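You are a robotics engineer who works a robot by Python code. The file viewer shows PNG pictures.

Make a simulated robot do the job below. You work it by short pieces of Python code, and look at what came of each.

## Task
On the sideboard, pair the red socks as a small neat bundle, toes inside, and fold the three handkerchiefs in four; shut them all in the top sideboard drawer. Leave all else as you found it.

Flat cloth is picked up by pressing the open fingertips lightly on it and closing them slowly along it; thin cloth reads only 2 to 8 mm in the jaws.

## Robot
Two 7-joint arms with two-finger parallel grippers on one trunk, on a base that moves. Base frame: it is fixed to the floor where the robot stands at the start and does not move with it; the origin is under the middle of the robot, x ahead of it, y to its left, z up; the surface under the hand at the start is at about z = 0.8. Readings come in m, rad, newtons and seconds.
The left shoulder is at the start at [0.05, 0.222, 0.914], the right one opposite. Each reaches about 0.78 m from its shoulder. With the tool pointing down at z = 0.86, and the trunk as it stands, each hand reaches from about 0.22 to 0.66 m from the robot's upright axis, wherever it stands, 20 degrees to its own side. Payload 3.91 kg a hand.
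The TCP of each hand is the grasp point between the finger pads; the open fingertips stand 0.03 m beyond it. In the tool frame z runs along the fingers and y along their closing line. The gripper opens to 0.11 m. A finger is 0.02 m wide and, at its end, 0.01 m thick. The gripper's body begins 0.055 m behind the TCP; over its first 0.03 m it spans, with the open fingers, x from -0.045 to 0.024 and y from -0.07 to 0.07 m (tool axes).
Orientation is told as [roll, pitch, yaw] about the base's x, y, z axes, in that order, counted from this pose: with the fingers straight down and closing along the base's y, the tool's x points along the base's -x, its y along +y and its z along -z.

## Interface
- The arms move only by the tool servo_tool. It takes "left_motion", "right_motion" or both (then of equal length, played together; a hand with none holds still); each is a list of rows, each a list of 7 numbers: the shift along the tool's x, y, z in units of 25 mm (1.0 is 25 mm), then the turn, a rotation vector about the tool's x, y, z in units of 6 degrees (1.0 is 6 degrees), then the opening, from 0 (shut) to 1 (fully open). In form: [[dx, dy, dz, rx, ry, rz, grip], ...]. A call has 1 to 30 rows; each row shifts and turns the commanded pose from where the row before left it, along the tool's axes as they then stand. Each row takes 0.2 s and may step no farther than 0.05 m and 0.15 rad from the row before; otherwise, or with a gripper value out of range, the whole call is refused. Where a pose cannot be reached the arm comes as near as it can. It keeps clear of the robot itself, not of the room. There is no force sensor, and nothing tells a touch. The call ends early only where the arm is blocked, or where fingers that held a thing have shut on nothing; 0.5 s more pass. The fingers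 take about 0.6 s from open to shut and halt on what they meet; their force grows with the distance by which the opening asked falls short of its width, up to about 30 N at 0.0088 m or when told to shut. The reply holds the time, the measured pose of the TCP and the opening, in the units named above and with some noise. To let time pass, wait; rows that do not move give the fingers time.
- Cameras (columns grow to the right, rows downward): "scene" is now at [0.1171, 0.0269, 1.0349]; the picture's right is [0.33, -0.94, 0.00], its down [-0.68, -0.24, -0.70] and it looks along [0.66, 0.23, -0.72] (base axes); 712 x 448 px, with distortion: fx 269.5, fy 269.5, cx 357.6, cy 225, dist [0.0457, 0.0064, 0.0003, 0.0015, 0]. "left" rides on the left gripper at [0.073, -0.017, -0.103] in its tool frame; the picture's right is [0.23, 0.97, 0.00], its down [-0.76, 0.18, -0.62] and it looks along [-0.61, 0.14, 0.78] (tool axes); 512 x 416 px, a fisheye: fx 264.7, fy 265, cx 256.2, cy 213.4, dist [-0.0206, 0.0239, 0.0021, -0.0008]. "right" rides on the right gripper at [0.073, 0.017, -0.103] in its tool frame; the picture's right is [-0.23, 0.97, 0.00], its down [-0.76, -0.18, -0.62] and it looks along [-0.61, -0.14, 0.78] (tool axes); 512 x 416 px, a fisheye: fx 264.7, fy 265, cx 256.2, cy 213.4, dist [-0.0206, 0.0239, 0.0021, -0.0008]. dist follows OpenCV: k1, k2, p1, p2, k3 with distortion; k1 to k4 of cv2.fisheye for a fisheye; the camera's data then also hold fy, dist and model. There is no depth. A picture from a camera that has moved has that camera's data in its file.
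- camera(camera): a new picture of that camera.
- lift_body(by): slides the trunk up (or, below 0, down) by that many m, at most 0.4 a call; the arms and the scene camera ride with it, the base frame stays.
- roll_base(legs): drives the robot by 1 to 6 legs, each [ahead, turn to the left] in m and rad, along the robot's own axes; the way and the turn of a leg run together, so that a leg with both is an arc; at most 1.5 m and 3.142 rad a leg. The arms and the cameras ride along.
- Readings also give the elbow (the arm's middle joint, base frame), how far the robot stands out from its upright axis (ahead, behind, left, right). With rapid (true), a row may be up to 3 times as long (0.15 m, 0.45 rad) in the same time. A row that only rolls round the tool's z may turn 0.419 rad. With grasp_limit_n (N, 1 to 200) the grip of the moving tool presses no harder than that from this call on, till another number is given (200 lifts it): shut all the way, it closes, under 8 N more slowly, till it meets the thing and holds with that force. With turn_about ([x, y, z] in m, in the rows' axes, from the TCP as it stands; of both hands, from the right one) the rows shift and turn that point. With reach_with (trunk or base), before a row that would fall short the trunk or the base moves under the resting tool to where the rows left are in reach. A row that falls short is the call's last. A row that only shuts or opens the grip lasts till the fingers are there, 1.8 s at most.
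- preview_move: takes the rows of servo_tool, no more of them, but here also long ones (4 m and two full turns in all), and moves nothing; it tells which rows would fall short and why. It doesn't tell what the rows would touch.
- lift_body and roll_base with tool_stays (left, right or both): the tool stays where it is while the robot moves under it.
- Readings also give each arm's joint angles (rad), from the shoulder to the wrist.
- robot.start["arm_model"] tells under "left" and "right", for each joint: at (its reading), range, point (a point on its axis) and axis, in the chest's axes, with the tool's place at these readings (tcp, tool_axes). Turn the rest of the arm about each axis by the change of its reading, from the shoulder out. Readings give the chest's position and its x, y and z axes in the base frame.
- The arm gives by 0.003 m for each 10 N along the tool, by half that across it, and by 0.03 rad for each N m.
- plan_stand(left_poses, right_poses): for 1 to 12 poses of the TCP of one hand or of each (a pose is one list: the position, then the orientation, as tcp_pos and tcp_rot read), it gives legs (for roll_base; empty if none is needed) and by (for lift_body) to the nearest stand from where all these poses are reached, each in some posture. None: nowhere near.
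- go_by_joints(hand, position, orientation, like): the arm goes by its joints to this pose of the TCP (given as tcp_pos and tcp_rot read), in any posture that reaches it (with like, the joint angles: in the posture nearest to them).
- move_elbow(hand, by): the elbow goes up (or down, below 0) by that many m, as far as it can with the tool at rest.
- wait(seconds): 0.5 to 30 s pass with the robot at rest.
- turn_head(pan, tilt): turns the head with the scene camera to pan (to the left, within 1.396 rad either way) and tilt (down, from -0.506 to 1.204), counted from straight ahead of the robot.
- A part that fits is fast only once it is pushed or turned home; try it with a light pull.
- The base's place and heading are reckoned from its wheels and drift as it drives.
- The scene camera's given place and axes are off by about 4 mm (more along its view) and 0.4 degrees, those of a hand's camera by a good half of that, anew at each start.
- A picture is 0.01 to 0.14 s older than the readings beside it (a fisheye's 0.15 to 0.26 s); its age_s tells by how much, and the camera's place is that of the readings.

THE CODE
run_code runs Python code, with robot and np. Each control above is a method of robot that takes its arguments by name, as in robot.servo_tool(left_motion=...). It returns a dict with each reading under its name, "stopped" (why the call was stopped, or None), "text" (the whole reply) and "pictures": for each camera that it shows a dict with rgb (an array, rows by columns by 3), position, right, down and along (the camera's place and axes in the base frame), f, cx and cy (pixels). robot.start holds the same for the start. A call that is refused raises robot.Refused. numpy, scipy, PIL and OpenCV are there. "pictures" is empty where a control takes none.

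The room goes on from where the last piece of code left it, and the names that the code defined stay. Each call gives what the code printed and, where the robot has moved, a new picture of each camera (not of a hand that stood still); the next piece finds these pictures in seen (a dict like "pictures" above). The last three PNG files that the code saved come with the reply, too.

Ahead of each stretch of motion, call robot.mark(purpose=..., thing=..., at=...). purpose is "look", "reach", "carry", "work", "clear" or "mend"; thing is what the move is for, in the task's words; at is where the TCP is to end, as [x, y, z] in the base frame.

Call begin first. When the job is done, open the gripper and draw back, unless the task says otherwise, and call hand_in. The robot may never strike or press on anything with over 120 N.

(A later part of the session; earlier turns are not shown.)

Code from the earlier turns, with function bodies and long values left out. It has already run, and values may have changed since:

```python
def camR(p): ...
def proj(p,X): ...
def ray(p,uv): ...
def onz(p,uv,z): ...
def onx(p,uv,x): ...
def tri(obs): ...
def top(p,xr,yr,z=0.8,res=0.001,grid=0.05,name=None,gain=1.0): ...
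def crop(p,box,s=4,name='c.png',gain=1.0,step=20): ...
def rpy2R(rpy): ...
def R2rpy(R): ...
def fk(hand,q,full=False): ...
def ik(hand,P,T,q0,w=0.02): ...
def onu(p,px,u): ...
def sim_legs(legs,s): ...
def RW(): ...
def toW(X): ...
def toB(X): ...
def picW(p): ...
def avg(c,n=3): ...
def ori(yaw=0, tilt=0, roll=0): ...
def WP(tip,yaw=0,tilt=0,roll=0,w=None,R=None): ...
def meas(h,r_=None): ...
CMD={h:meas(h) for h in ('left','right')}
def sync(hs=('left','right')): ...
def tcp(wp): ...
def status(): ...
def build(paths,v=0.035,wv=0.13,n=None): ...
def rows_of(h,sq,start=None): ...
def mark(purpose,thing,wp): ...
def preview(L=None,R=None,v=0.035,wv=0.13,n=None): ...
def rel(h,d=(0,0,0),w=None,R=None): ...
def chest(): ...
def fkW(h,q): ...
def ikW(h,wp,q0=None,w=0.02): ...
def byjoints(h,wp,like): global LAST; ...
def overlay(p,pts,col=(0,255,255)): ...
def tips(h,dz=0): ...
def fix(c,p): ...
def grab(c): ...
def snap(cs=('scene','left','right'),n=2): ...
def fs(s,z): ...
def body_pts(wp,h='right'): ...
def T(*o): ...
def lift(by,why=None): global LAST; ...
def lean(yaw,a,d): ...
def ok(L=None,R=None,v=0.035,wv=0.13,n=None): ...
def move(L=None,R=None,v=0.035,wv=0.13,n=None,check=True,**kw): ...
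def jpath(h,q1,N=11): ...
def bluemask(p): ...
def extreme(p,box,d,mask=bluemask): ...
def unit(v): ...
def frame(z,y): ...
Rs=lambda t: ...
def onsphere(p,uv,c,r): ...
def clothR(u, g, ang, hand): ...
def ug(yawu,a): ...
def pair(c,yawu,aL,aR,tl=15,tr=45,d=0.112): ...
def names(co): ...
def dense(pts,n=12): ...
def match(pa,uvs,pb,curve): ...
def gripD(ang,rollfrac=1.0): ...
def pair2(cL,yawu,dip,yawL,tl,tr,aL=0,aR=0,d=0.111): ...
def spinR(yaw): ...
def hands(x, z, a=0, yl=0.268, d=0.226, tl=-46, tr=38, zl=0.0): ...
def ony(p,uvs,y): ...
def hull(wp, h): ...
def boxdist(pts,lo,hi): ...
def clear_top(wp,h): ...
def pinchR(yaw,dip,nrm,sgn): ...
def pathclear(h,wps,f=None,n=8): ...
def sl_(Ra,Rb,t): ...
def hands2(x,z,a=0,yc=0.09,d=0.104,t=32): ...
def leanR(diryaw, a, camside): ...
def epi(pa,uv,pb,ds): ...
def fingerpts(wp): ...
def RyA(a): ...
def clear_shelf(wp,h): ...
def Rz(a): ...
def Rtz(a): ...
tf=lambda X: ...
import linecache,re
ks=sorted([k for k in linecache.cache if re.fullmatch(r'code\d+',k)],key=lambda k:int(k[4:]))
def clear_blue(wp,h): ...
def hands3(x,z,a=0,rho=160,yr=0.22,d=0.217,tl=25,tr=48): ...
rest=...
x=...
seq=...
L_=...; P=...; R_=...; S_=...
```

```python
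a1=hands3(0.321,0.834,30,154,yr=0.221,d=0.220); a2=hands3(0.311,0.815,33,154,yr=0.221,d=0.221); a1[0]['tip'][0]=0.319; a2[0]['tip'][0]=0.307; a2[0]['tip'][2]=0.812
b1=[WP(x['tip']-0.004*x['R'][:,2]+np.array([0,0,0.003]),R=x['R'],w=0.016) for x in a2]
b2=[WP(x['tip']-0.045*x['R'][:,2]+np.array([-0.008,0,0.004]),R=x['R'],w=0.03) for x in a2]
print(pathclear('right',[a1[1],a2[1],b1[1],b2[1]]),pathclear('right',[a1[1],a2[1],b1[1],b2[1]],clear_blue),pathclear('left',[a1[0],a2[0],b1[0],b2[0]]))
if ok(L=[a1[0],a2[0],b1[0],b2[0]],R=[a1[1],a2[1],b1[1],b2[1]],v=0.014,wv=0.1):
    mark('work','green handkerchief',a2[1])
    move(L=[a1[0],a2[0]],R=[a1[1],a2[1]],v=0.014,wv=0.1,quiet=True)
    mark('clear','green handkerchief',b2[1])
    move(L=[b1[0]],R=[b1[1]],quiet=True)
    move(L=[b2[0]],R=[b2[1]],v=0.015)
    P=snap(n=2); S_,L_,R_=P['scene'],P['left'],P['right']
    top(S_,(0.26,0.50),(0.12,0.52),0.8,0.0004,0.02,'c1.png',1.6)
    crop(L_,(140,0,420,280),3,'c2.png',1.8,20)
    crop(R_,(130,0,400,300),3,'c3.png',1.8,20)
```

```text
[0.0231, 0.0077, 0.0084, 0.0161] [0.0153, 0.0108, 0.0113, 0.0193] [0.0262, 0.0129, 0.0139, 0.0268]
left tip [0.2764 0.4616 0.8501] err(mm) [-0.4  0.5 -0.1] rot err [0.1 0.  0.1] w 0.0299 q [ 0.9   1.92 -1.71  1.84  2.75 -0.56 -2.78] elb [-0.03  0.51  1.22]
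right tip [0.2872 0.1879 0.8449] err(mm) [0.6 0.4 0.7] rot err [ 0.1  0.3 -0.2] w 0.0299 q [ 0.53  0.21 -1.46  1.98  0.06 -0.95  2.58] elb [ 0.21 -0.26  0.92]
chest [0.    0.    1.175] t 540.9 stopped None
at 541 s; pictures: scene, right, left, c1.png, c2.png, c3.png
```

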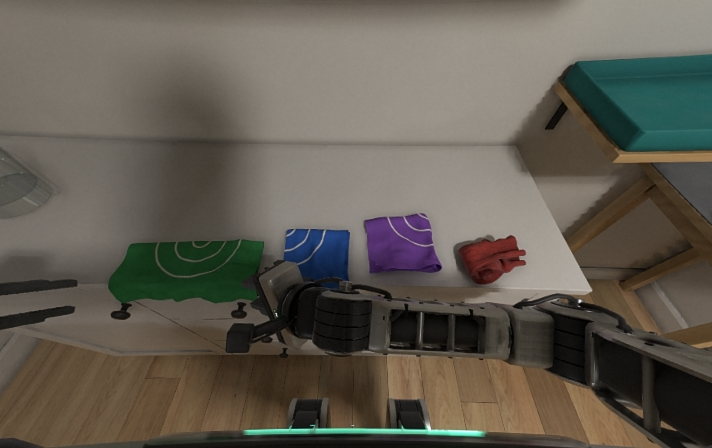

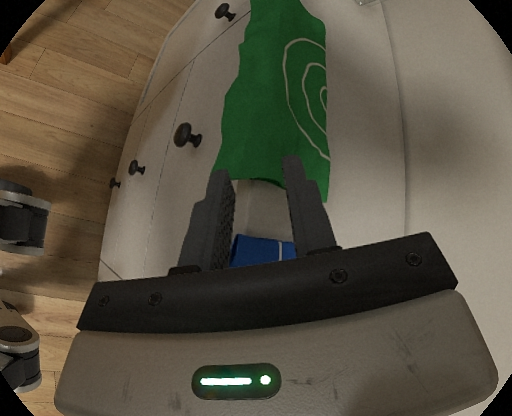

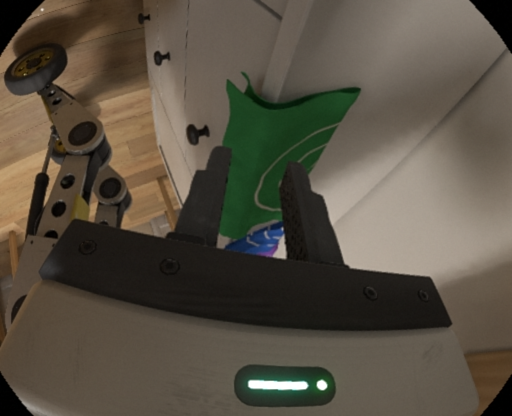

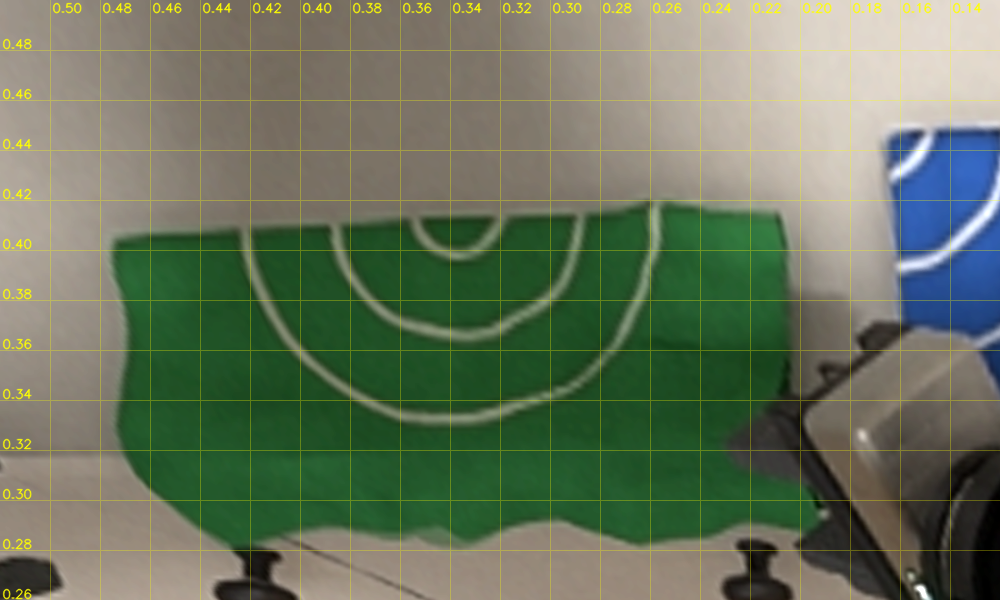

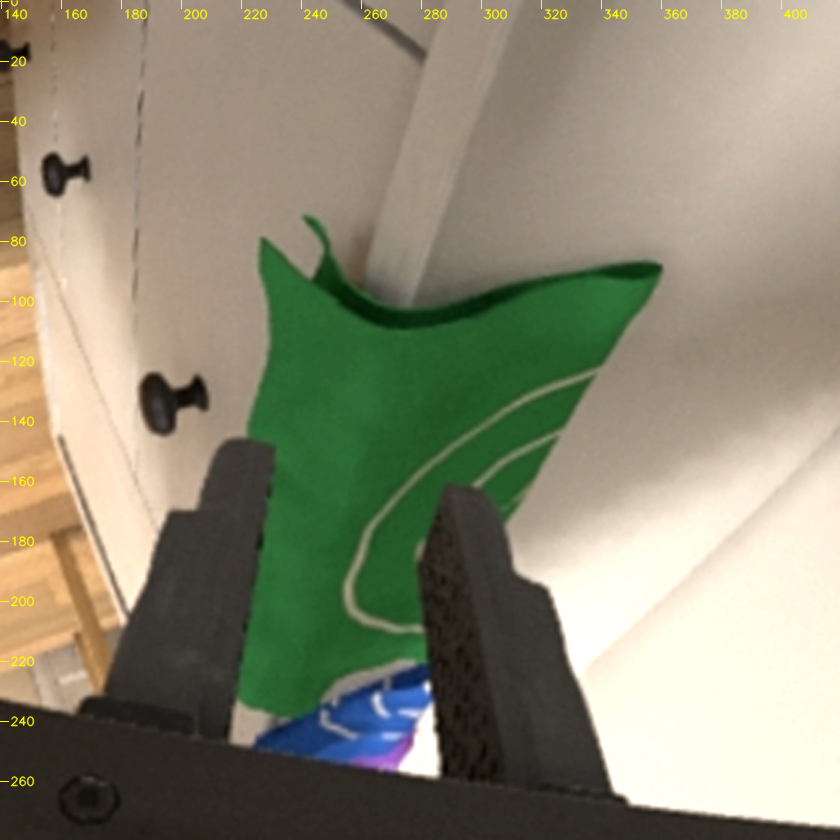

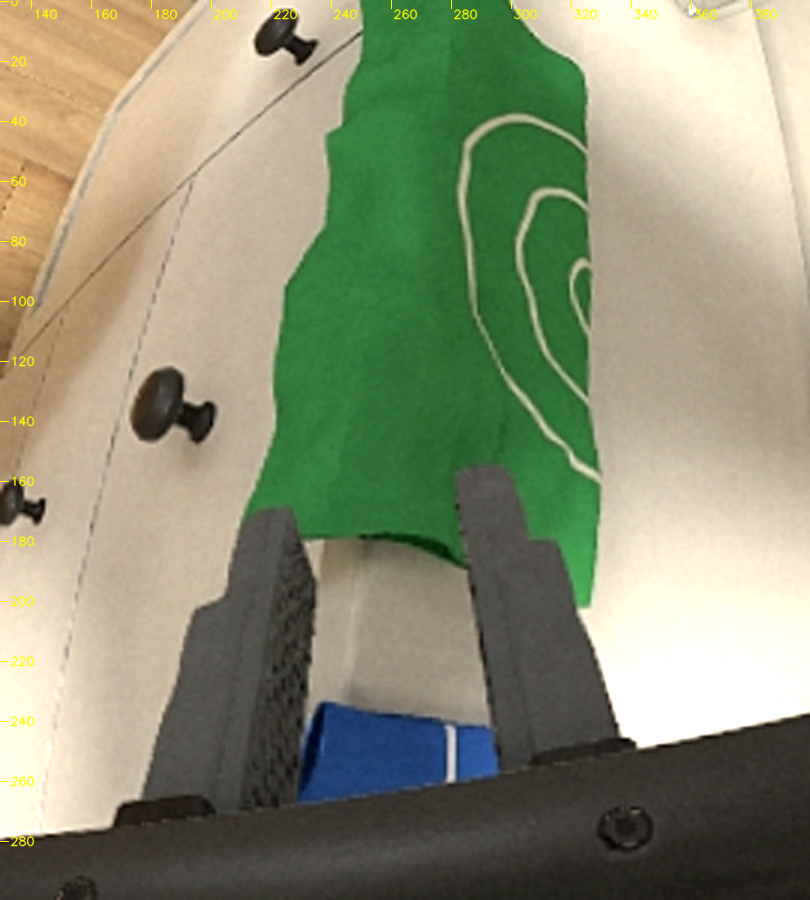

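```python
P2=snap(n=2); S2,L2,R2=P2['scene'],P2['left'],P2['right']
print(np.abs(L2['rgb'].astype(float)-L_['rgb']).mean())
top(S2,(0.26,0.50),(0.12,0.52),0.8,0.0004,0.02,'c1.png',1.6)
crop(L2,(200,50,380,260),5,'c2.png',1.9,10)
crop(R2,(190,120,340,250),7,'c3.png',1.9,10)
print(T((S2,(125.5,304)),(L2,(226.5,78))))
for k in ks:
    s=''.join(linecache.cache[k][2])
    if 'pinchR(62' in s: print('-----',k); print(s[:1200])
```

```text
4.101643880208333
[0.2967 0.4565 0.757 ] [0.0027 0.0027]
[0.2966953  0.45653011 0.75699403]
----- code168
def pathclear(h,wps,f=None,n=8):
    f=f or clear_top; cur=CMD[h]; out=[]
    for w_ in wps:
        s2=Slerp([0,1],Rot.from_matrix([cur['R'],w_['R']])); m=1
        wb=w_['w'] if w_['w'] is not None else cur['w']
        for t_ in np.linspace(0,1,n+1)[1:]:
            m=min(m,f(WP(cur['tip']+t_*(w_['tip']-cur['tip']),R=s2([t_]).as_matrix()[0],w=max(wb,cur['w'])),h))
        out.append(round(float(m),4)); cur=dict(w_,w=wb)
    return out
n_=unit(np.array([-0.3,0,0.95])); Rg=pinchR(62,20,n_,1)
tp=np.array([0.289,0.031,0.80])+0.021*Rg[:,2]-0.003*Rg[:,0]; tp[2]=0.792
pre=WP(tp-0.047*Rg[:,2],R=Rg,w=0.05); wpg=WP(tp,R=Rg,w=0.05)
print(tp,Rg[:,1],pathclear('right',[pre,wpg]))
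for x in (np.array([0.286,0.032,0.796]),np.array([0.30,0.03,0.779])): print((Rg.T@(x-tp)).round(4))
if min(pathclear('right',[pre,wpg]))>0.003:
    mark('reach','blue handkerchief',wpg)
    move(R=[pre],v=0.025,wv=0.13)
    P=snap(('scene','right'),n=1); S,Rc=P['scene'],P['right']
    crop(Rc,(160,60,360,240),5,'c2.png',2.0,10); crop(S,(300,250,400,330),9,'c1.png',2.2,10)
at 541 s; pictures: c1.png, c2.png, c3.png
```

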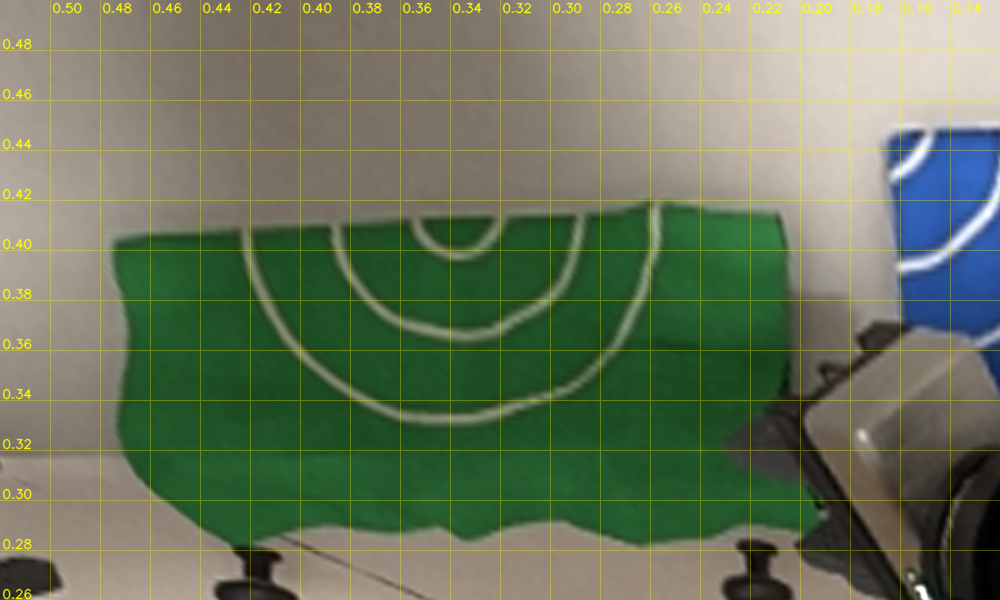

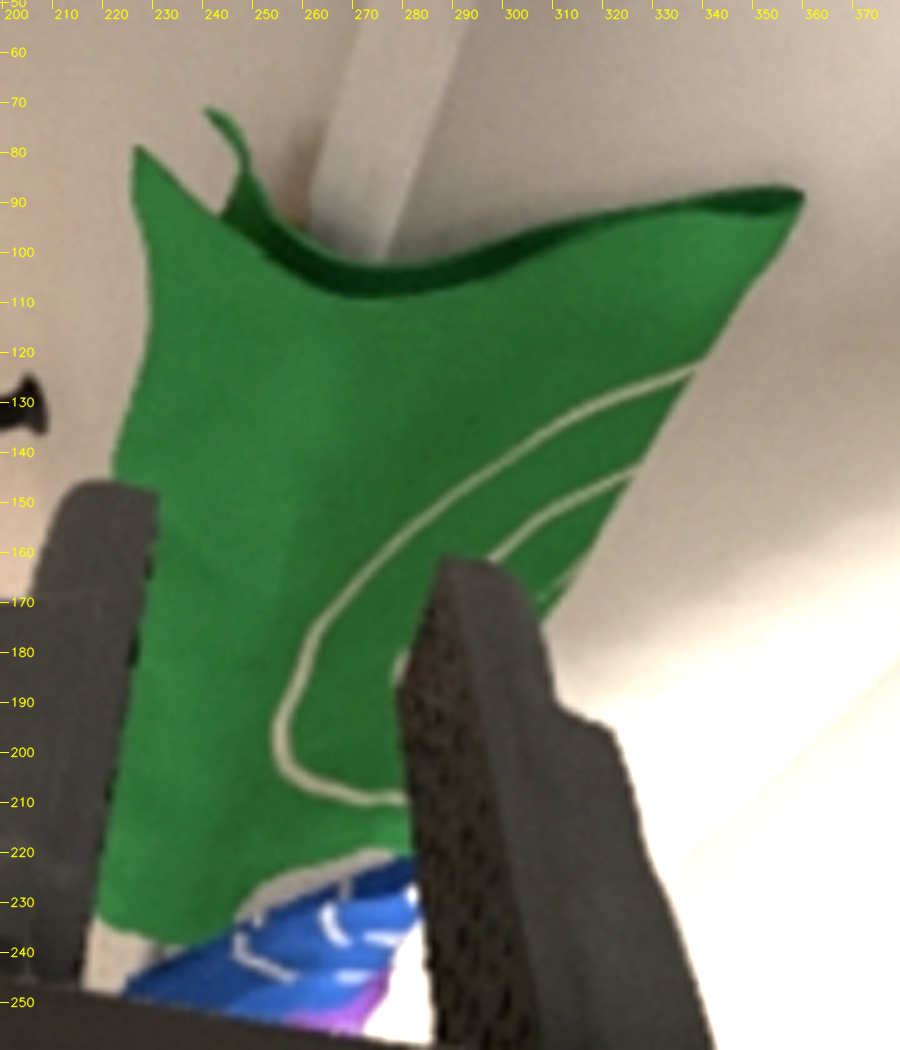

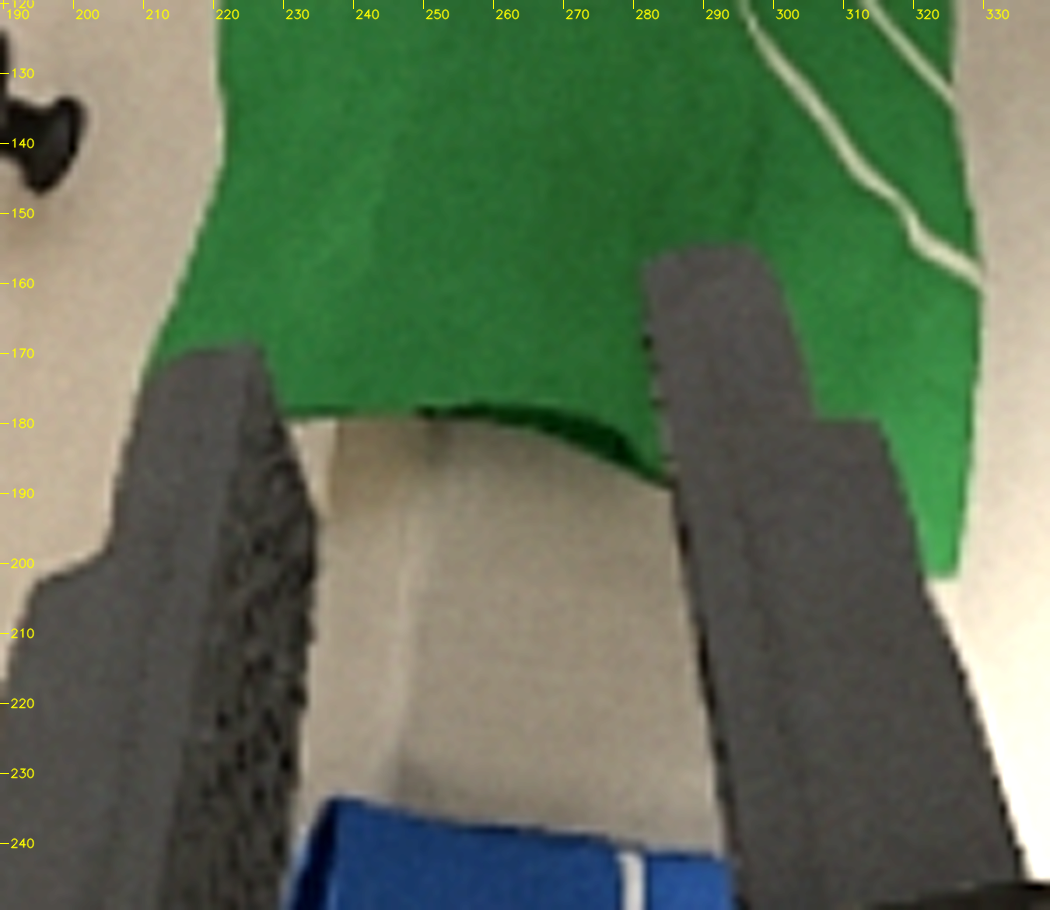

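```python
n_=unit(np.array([-0.35,0,0.93])); Rg=pinchR(62,18,n_,1); print(Rg.round(2))
tp=np.array([0.290,0.198,0.80])+0.021*Rg[:,2]-0.003*Rg[:,0]; tp[2]=0.790
pre=WP(tp-0.05*Rg[:,2],R=Rg,w=0.05); wpg=WP(tp,R=Rg,w=0.05)
via=WP((0.272,0.166,0.828),R=sl_(CMD['right']['R'],Rg,0.6),w=0.044)
print(tp,pre['tip'],pathclear('right',[via,pre,wpg]),pathclear('right',[via,pre,wpg],clear_blue))
if min(pathclear('right',[via,pre,wpg]))>0.003 and ok(R=[via,pre,wpg],v=0.02):
    mark('reach','green handkerchief',wpg)
    move(R=[via,pre],v=0.02,wv=0.12)
    P=snap(('scene','right'),n=2); S_,R_=P['scene'],P['right']
    crop(R_,(150,50,370,250),5,'c2.png',2.0,10); crop(S_,(200,255,300,335),9,'c1.png',2.2,10)
```

```text
[[-0.88 -0.17  0.45]
 [ 0.35  0.42  0.84]
 [-0.33  0.89 -0.31]]
[0.30201135 0.21459828 0.79      ] [0.27968665 0.17261163 0.80545085] [0.0421, 0.0246, 0.0041] [0.0255, 0.014, -0.0037]
left tip [0.2765 0.4618 0.8504] err(mm) [-0.2  0.8  0.2] rot err [ 0.1  0.  -0. ] w 0.0299 q [ 0.9   1.92 -1.72  1.84  2.75 -0.56 -2.79] elb [-0.03  0.51  1.23]
right tip [0.2797 0.1735 0.8064] err(mm) [0.  0.9 0.9] rot err [-0.2  0.4 -0.3] w 0.0509 q [ 0.45  0.33 -1.61  1.83 -0.65 -0.56  2.41] elb [ 0.18 -0.3   0.92]
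chest [0.    0.    1.176] t 543.0 stopped None
at 543 s; pictures: scene, right, c2.png, c1.png
```

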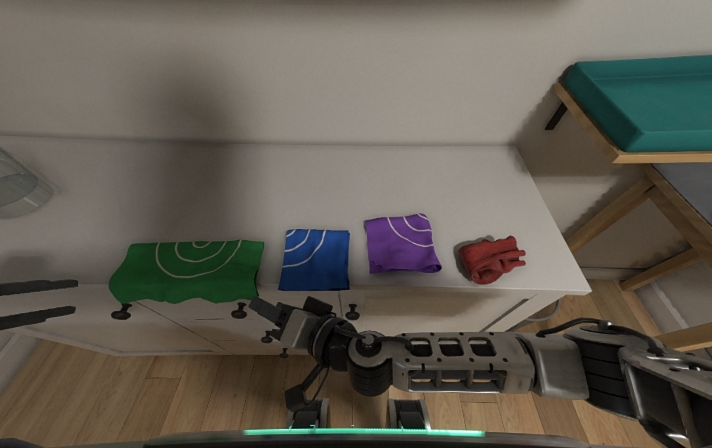

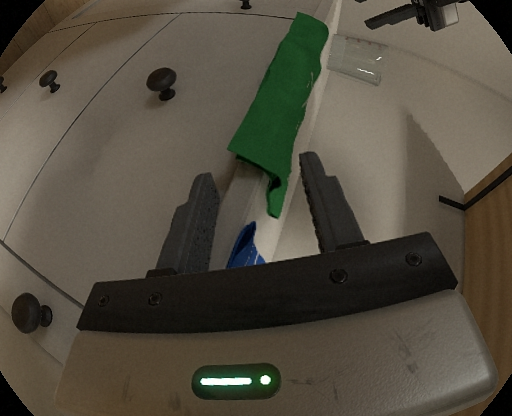

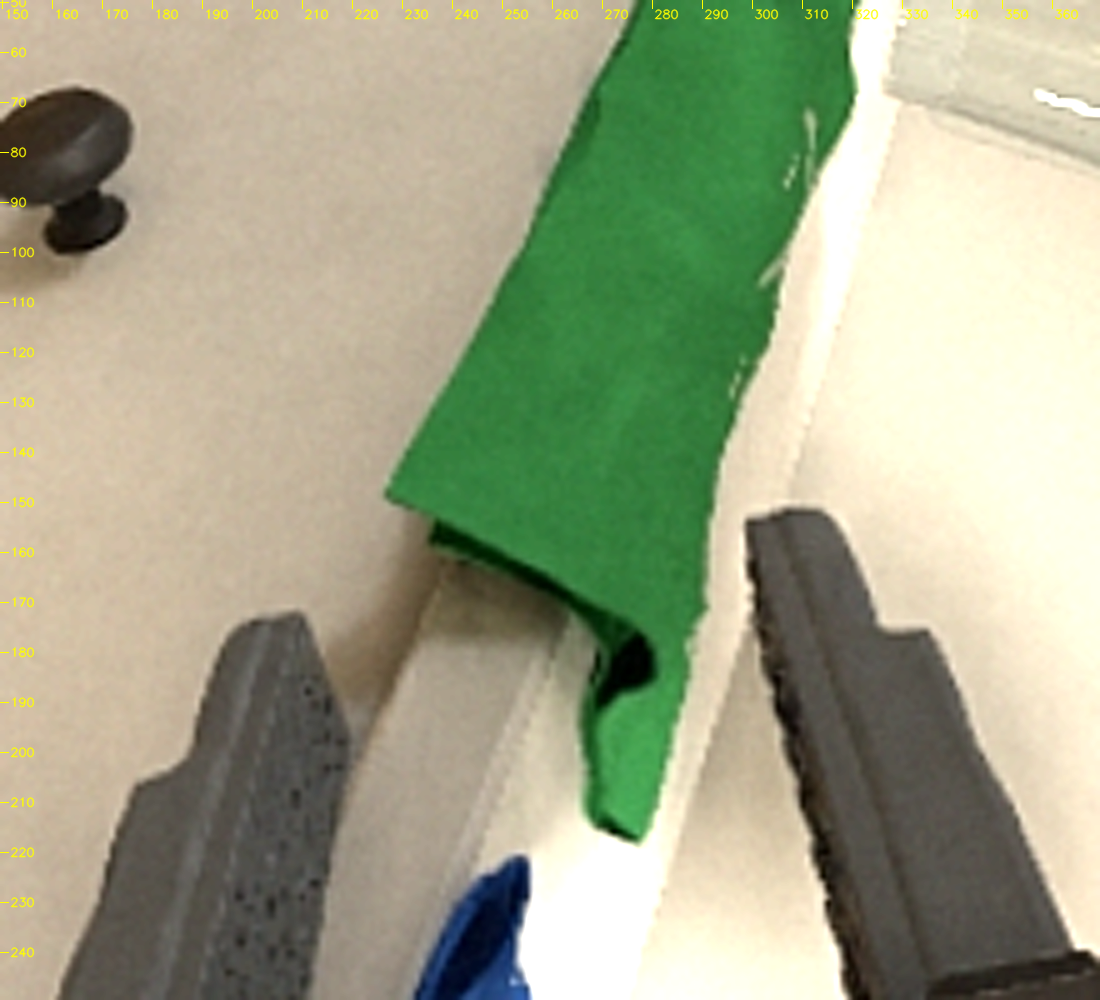

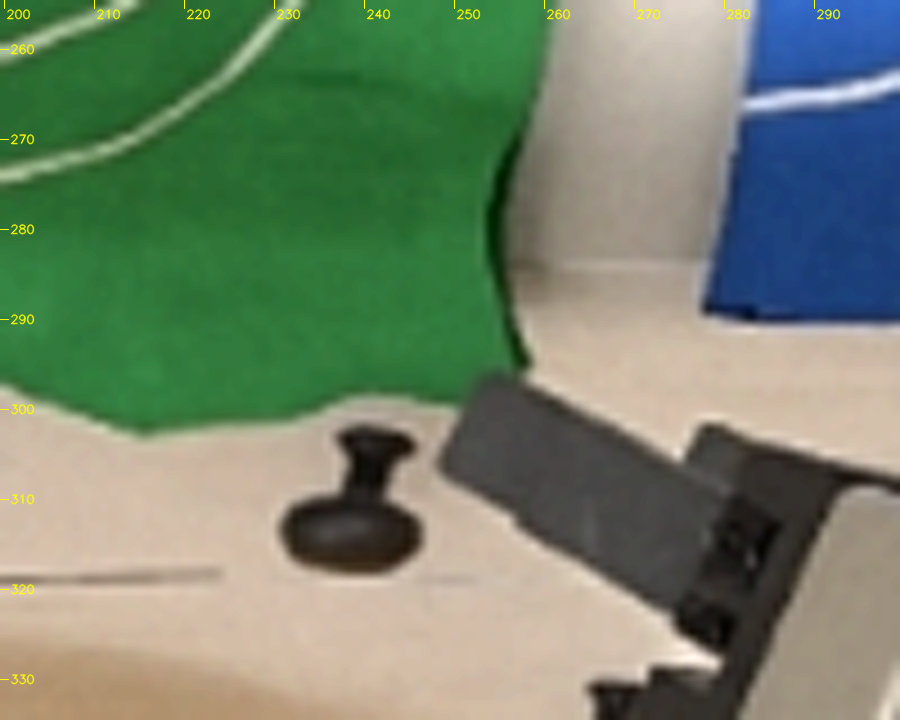

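```python
cb=T((S_,(258.3,295.5)),(R_,(235,158)))
d=ray(R_,[(226.5,148.5)])[0]
for s in np.arange(0.15,0.20,0.005):
    X=R_['position']+d*s; print(X.round(4),proj(S_,X[None]).round(1))
cur=np.array([(226.5,148.5),(245,155.5),(262,165),(275,173),(280,181)],float)
for r in match(S_,[(256.7,293),(255,287),(253.5,280),(254.5,273)],R_,cur): print('top side',[(x[0].round(4),x[1].round(1),round(x[2],4)) for x in r])
cur=np.array([(226.5,148.5),(240,125),(254,100),(262,80),(275,52)],float)
for r in match(S_,[(249,299.5),(240,298.5),(230,301.5),(215,303)],R_,cur): print('top front',[(x[0].round(4),x[1].round(1),round(x[2],4)) for x in r])
```

```text
[0.3042 0.1987 0.7799] [0.0001 0.0001]
[0.2664 0.1785 0.7874] [[263.  314.4]]
[0.2702 0.1812 0.7857] [[262.3 312.5]]
[0.274  0.1839 0.7839] [[261.6 310.7]]
[0.2779 0.1866 0.7822] [[260.9 308.9]]
[0.2817 0.1893 0.7805] [[260.2 307.1]]
[0.2855 0.1921 0.7788] [[259.5 305.4]]
[0.2894 0.1948 0.7771] [[258.8 303.7]]
[0.2932 0.1975 0.7754] [[258.2 302. ]]
[0.297  0.2002 0.7736] [[257.5 300.3]]
[0.3009 0.2029 0.7719] [[256.9 298.7]]
[0.3047 0.2056 0.7702] [[256.2 297.1]]
top side [(array([0.2965, 0.1899, 0.8127]), array([275., 173.]), np.float64(-0.0002))]
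top side [(array([0.3081, 0.1961, 0.8119]), array([276.2, 175. ]), np.float64(-0.0001))]
top side [(array([0.3218, 0.2023, 0.812 ]), array([278.3, 178.3]), np.float64(-0.0001))]
top side [(array([0.3362, 0.2042, 0.8115]), array([280., 181.]), np.float64(-0.0044))]
top front [(array([0.2986, 0.2171, 0.7732]), array([234.4, 134.8]), np.float64(0.0014))]
top front [(array([0.3006, 0.2351, 0.7725]), array([242.3, 120.8]), np.float64(0.0019))]
top front [(array([0.2933, 0.2508, 0.7759]), array([252.8, 102.1]), np.float64(0.0014))]
top front [(array([0.2908, 0.2789, 0.7742]), array([262.,  80.]), np.float64(0.0013))]
at 543 s; pictures: none, as the robot has not moved
```

```python
ct=np.array([0.297,0.200,0.7735])
under=np.array([cb,ct,[0.2986,0.2171,0.7732],[0.305,0.217,0.780],[0.312,0.199,0.7925],[0.312,0.217,0.7925]])
over=np.array([[0.308,0.2,0.798],[0.3218,0.2023,0.812],[0.315,0.215,0.805],[0.305,0.215,0.79]])
res=[]
for yaw in (45,52,58,64):
  for dip in (-5,3,10,18):
    for tl in (20,30,40):
      n_=np.array([-np.sin(np.radians(tl)),0,np.cos(np.radians(tl))]); Rg=pinchR(yaw,dip,n_,1)
      for px in (0.296,0.299,0.302,0.305):
        for pz in (0.782,0.786,0.790):
          for w in (0.04,0.048):
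            wp=WP((px,0.216,pz),R=Rg,w=w); ctp=clear_top(wp,'right'); cbl=clear_blue(wp,'right')
            if ctp<0.002 or cbl<0.004: continue
            U=(under-wp['tip'])@Rg; O=(over-wp['tip'])@Rg
            gap=min((U[:,1]+w/2).min(),(w/2-O[:,1]).min())
            if gap<0.003: continue
            res.append((round(px-0.02*abs(0),3),yaw,dip,tl,pz,w,round(ctp,4),round(cbl,4),round(gap,4),U[0].round(3),U[1].round(3)))
res.sort(key=lambda r:(-r[0],-r[3],-r[8]))
for r in res[:25]: print(r)
```

```text
(0.305, 58, -5, 40, 0.782, 0.048, np.float64(0.0041), np.float64(0.0108), np.float64(0.0105), array([-0.007, -0.005, -0.015]), array([ 0.003, -0.007, -0.018]))
(0.305, 52, 10, 40, 0.782, 0.048, np.float64(0.0032), np.float64(0.0074), np.float64(0.0101), array([-0.005, -0.01 , -0.014]), array([ 0.004, -0.011, -0.016]))
(0.305, 45, 18, 40, 0.782, 0.048, np.float64(0.0024), np.float64(0.0129), np.float64(0.0099), array([-0.006, -0.012, -0.012]), array([ 0.004, -0.014, -0.014]))
(0.305, 52, -5, 40, 0.782, 0.048, np.float64(0.0048), np.float64(0.02), np.float64(0.0096), array([-0.008, -0.006, -0.014]), array([ 0.001, -0.008, -0.018]))
(0.305, 52, 3, 40, 0.782, 0.048, np.float64(0.0042), np.float64(0.0139), np.float64(0.0096), array([-0.007, -0.008, -0.014]), array([ 0.002, -0.01 , -0.017]))
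(0.305, 45, 10, 40, 0.782, 0.048, np.float64(0.0041), np.float64(0.0198), np.float64(0.0086), array([-0.007, -0.01 , -0.012]), array([ 0.002, -0.013, -0.015]))
(0.305, 45, -5, 40, 0.782, 0.048, np.float64(0.0059), np.float64(0.0309), np.float64(0.0084), array([-0.01 , -0.007, -0.013]), array([-0.001, -0.009, -0.018]))
(0.305, 45, 3, 40, 0.782, 0.048, np.float64(0.0052), np.float64(0.0253), np.float64(0.0082), array([-0.009, -0.008, -0.013]), array([ 0.   , -0.011, -0.017]))
(0.305, 45, -5, 40, 0.782, 0.04, np.float64(0.0024), np.float64(0.0309), np.float64(0.0044), array([-0.01 , -0.007, -0.013]), array([-0.001, -0.009, -0.018]))
(0.305, 45, 3, 40, 0.782, 0.04, np.float64(0.0021), np.float64(0.0253), np.float64(0.0042), array([-0.009, -0.008, -0.013]), array([ 0.   , -0.011, -0.017]))
(0.305, 58, 3, 30, 0.786, 0.048, np.float64(0.003), np.float64(0.0054), np.float64(0.0105), array([-0.005, -0.01 , -0.015]), array([ 0.004, -0.013, -0.017]))
(0.305, 58, -5, 30, 0.786, 0.048, np.float64(0.0033), np.float64(0.0108), np.float64(0.0097), array([-0.006, -0.008, -0.016]), array([ 0.003, -0.011, -0.019]))
(0.305, 52, 3, 30, 0.786, 0.048, np.float64(0.0035), np.float64(0.0146), np.float64(0.0096), array([-0.006, -0.01 , -0.014]), array([ 0.002, -0.014, -0.017]))
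(0.305, 52, -5, 30, 0.786, 0.048, np.float64(0.0038), np.float64(0.0194), np.float64(0.0091), array([-0.007, -0.008, -0.015]), array([ 0.001, -0.011, -0.019]))
(0.305, 52, 10, 30, 0.786, 0.048, np.float64(0.0029), np.float64(0.0105), np.float64(0.0087), array([-0.005, -0.012, -0.013]), array([ 0.004, -0.015, -0.015]))
(0.305, 45, 3, 30, 0.786, 0.048, np.float64(0.0046), np.float64(0.0264), np.float64(0.0082), array([-0.008, -0.011, -0.013]), array([-0.   , -0.015, -0.016]))
(0.305, 45, -5, 30, 0.786, 0.048, np.float64(0.0046), np.float64(0.0303), np.float64(0.008), array([-0.009, -0.009, -0.013]), array([-0.001, -0.012, -0.018]))
(0.305, 45, 10, 30, 0.786, 0.048, np.float64(0.0045), np.float64(0.0232), np.float64(0.0078), array([-0.007, -0.012, -0.012]), array([ 0.001, -0.016, -0.015]))
(0.305, 52, 18, 30, 0.782, 0.048, np.float64(0.0057), np.float64(0.0065), np.float64(0.0073), array([-0.006, -0.01 , -0.013]), array([ 0.003, -0.014, -0.014]))
(0.305, 58, 3, 30, 0.782, 0.048, np.float64(0.007), np.float64(0.0067), np.float64(0.0069), array([-0.006, -0.006, -0.015]), array([ 0.003, -0.009, -0.017]))
(0.305, 52, 10, 30, 0.782, 0.048, np.float64(0.0069), np.float64(0.0123), np.float64(0.0066), array([-0.007, -0.008, -0.014]), array([ 0.002, -0.012, -0.016]))
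(0.305, 45, 18, 30, 0.782, 0.048, np.float64(0.0073), np.float64(0.0199), np.float64(0.0061), array([-0.008, -0.01 , -0.012]), array([ 0.001, -0.014, -0.014]))
(0.305, 45, 18, 30, 0.786, 0.048, np.float64(0.0045), np.float64(0.0196), np.float64(0.0061), array([-0.006, -0.014, -0.01 ]), array([ 0.003, -0.018, -0.012]))
(0.305, 58, -5, 30, 0.782, 0.048, np.float64(0.0073), np.float64(0.0118), np.float64(0.0061), array([-0.007, -0.004, -0.015]), array([ 0.001, -0.007, -0.018]))
(0.305, 52, 3, 30, 0.782, 0.048, np.float64(0.0075), np.float64(0.0165), np.float64(0.006), array([-0.008, -0.007, -0.014]), array([ 0.001, -0.01 , -0.017]))
at 543 s; pictures: none, as the robot has not moved
```

```python
tl=34; n_=np.array([-np.sin(np.radians(tl)),0,np.cos(np.radians(tl))]); Rg=pinchR(55,3,n_,1)
p0=np.array([0.3035,0.2185,0.784]); p1=np.array([0.3035,0.2195,0.792])
print([round(clear_top(WP(p0+(p1-p0)*f,R=Rg,w=0.046*(1-f)+0.003*f),'right'),4) for f in np.linspace(0,1,9)])
print([round(clear_blue(WP(p0+(p1-p0)*f,R=Rg,w=0.046*(1-f)+0.003*f),'right'),4) for f in np.linspace(0,1,9)])
print(((under-p0)@Rg).round(3),((over-p0)@Rg).round(3))
pre=WP(p0-0.04*Rg[:,2],R=Rg,w=0.046); wpg=WP(p0,R=Rg,w=0.046)
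print(pre['tip'].round(3),pathclear('right',[pre,wpg]),pathclear('right',[pre,wpg],clear_blue),ok(R=[pre,wpg],v=0.015,wv=0.1))
```

```text
[np.float64(0.0031), np.float64(0.0006), np.float64(0.0016), np.float64(0.0018), np.float64(-0.0002), np.float64(0.0009), np.float64(0.0019), np.float64(0.0029), np.float64(0.0039)]
[np.float64(0.0106), np.float64(0.0103), np.float64(0.0101), np.float64(0.0099), np.float64(0.0099), np.float64(0.0097), np.float64(0.009), np.float64(0.0083), np.float64(0.0076)]
[[-0.008 -0.01  -0.016]
 [ 0.001 -0.013 -0.018]
 [ 0.008 -0.008 -0.003]
 [ 0.    -0.005 -0.   ]
 [-0.02  -0.002 -0.012]
 [-0.011  0.004  0.003]] [[-0.019  0.005 -0.013]
 [-0.035  0.012 -0.004]
 [-0.02   0.013  0.003]
 [-0.006  0.004 -0.002]]
PREVIEW right hand would fall short: row 6 (row 6: joint 7 at its end (1 is at the shoulder); short by 0.011 m and 0.0 rad; the last pose is in reach with the trunk moved by -0.05 m; with reach_with the robot looks for a place from which the rows are in reach)
[0.281 0.186 0.786] [0.0209, 0.0031] [0.0162, 0.0106] False
at 543 s; pictures: scene
```

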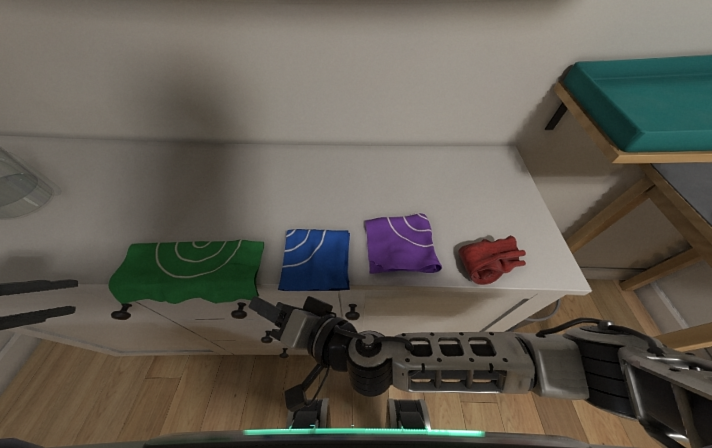

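```python
for yaw,dip,tl in ((55,10,34),(54,14,34),(58,10,36),(52,16,34)):
    n_=np.array([-np.sin(np.radians(tl)),0,np.cos(np.radians(tl))]); Rg=pinchR(yaw,dip,n_,1)
    p0=np.array([0.302,0.218,0.783]); p1=np.array([0.3025,0.2195,0.791])
    cl=[WP(p0+(p1-p0)*f,R=Rg,w=0.046*(1-f)+0.003*f) for f in np.linspace(0,1,9)]
    pre=WP(p0-0.04*Rg[:,2],R=Rg,w=0.046); wpg=WP(p0,R=Rg,w=0.046)
    print(yaw,dip,tl,round(min(clear_top(w_,'right') for w_ in cl),4),round(min(clear_blue(w_,'right') for w_ in cl),4),((under[:2]-p0)@Rg).round(3).tolist(),ok(R=[pre,wpg,cl[-1]],v=0.015,wv=0.1))
```

```text
55 10 34 0.0017 0.0038 [[-0.008, -0.011, -0.014], [0.001, -0.014, -0.016]] True
54 14 34 0.0021 0.0037 [[-0.008, -0.012, -0.013], [0.002, -0.015, -0.015]] True
58 10 36 -0.0009 -0.0008 [[-0.007, -0.011, -0.014], [0.003, -0.013, -0.016]] True
52 16 34 0.0027 0.005 [[-0.008, -0.013, -0.013], [0.001, -0.016, -0.014]] True
at 543 s; pictures: scene
```

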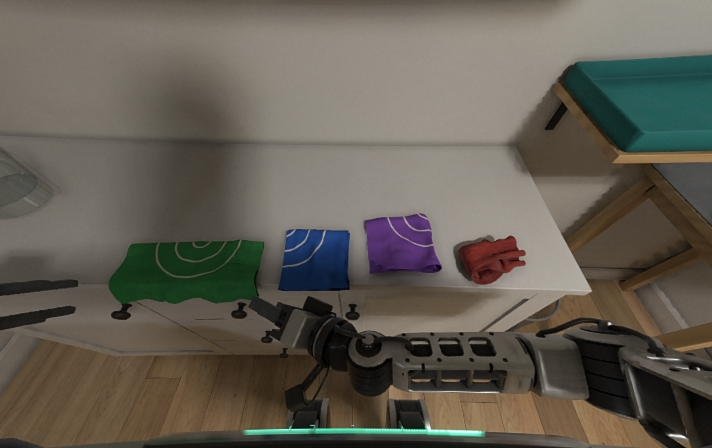

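```python
tl=34; n_=np.array([-np.sin(np.radians(tl)),0,np.cos(np.radians(tl))]); Rg=pinchR(52,11,n_,1)
p0=np.array([0.3025,0.2195,0.783]); p1=np.array([0.303,0.221,0.791])
cl=[WP(p0+(p1-p0)*f,R=Rg,w=0.046*(1-f)+0.003*f) for f in np.linspace(0,1,9)]
print(round(min(clear_top(w_,'right') for w_ in cl),4),round(min(clear_blue(w_,'right') for w_ in cl),4))
pre=WP(p0-0.04*Rg[:,2],R=Rg,w=0.046); wpg=WP(p0,R=Rg,w=0.046)
mark('reach','green handkerchief',wpg)
move(R=[pre,wpg],v=0.014,wv=0.1)
P=snap(('scene','right'),n=2); S_,R_=P['scene'],P['right']
crop(R_,(150,50,370,250),5,'c2.png',2.0,10); crop(S_,(200,255,300,335),9,'c1.png',2.2,10)
```

```text
0.0022 0.0083
left tip [0.2763 0.4618 0.8504] err(mm) [-0.5  0.8  0.2] rot err [ 0.1  0.  -0. ] w 0.0299 q [ 0.9   1.92 -1.71  1.84  2.75 -0.56 -2.78] elb [-0.03  0.51  1.23]
right tip [0.303  0.2206 0.7842] err(mm) [0.5 1.1 1.2] rot err [ 0.2  0.6 -0. ] w 0.047 q [ 0.29  0.1  -1.52  1.5  -1.15 -0.57  2.6 ] elb [ 0.14 -0.23  0.89]
chest [-0.    -0.     1.176] t 544.8 stopped None
at 545 s; pictures: scene, right, c2.png, c1.png
```

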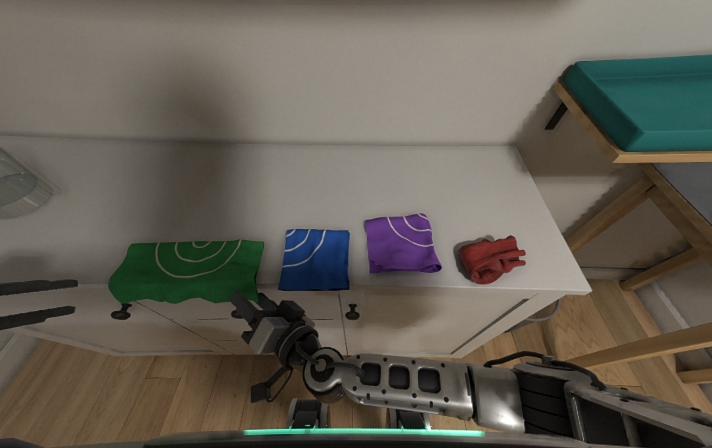

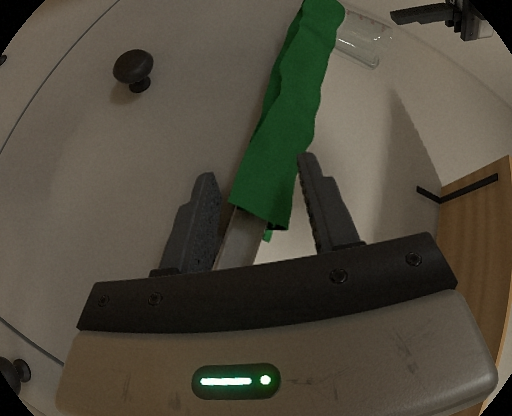

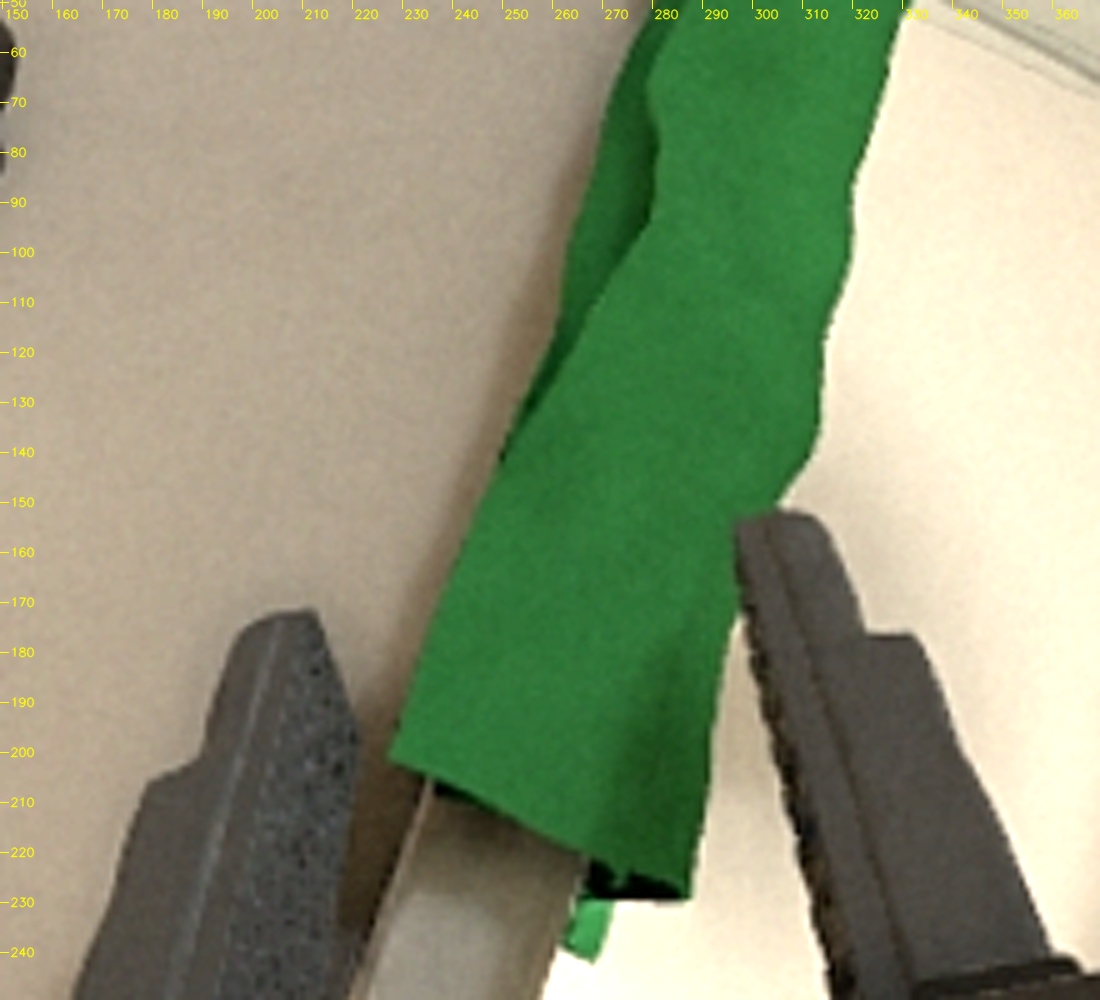

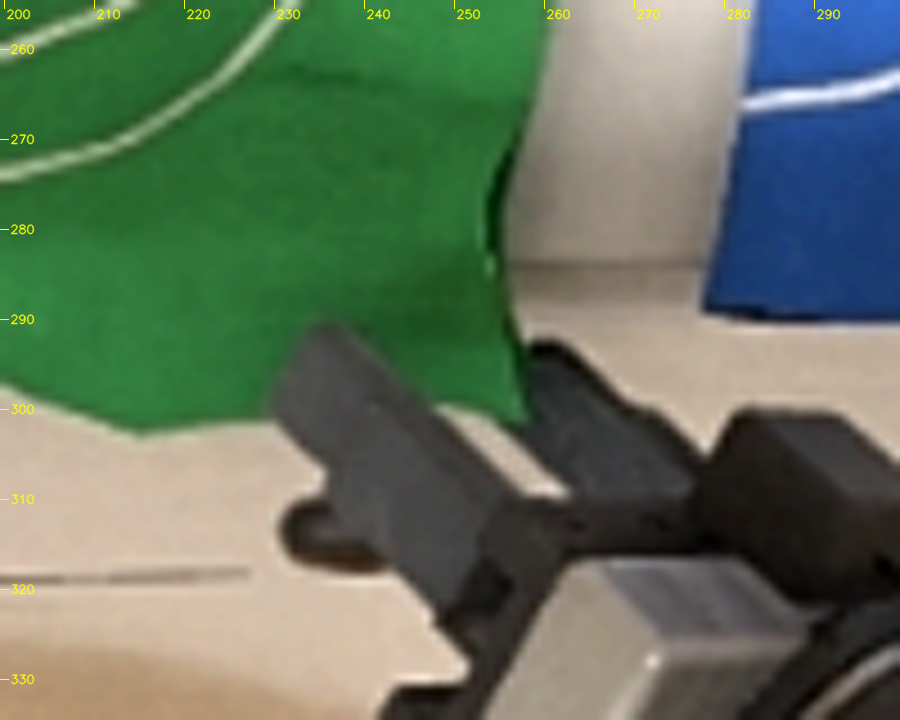

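```python
off=np.array([-0.0005,0,-0.001])
move(R=[WP(p0+(p1-p0)*0.8+off,R=Rg,w=0.009),WP(p1+off,R=Rg,w=0.0),WP(p1+off,R=Rg,w=0.0)],n=[5,1,1])
P=snap(('scene','right'),n=2); S_,R_=P['scene'],P['right']
crop(R_,(170,80,350,250),6,'c2.png',2.0,10); crop(S_,(200,255,300,335),9,'c1.png',2.2,10)
```

```text
left tip [0.2764 0.4618 0.8504] err(mm) [-0.4  0.7  0.2] rot err [ 0.1  0.  -0. ] w 0.0299 q [ 0.9   1.92 -1.71  1.84  2.75 -0.56 -2.78] elb [-0.03  0.51  1.23]
right tip [0.3026 0.222  0.7908] err(mm) [0.1 1.  0.8] rot err [ 0.1  0.5 -0. ] w 0.0027 q [ 0.29  0.1  -1.52  1.52 -1.11 -0.58  2.56] elb [ 0.14 -0.23  0.89]
chest [0.    0.    1.176] t 546.2 stopped None
at 546 s; pictures: scene, right, c2.png, c1.png
```

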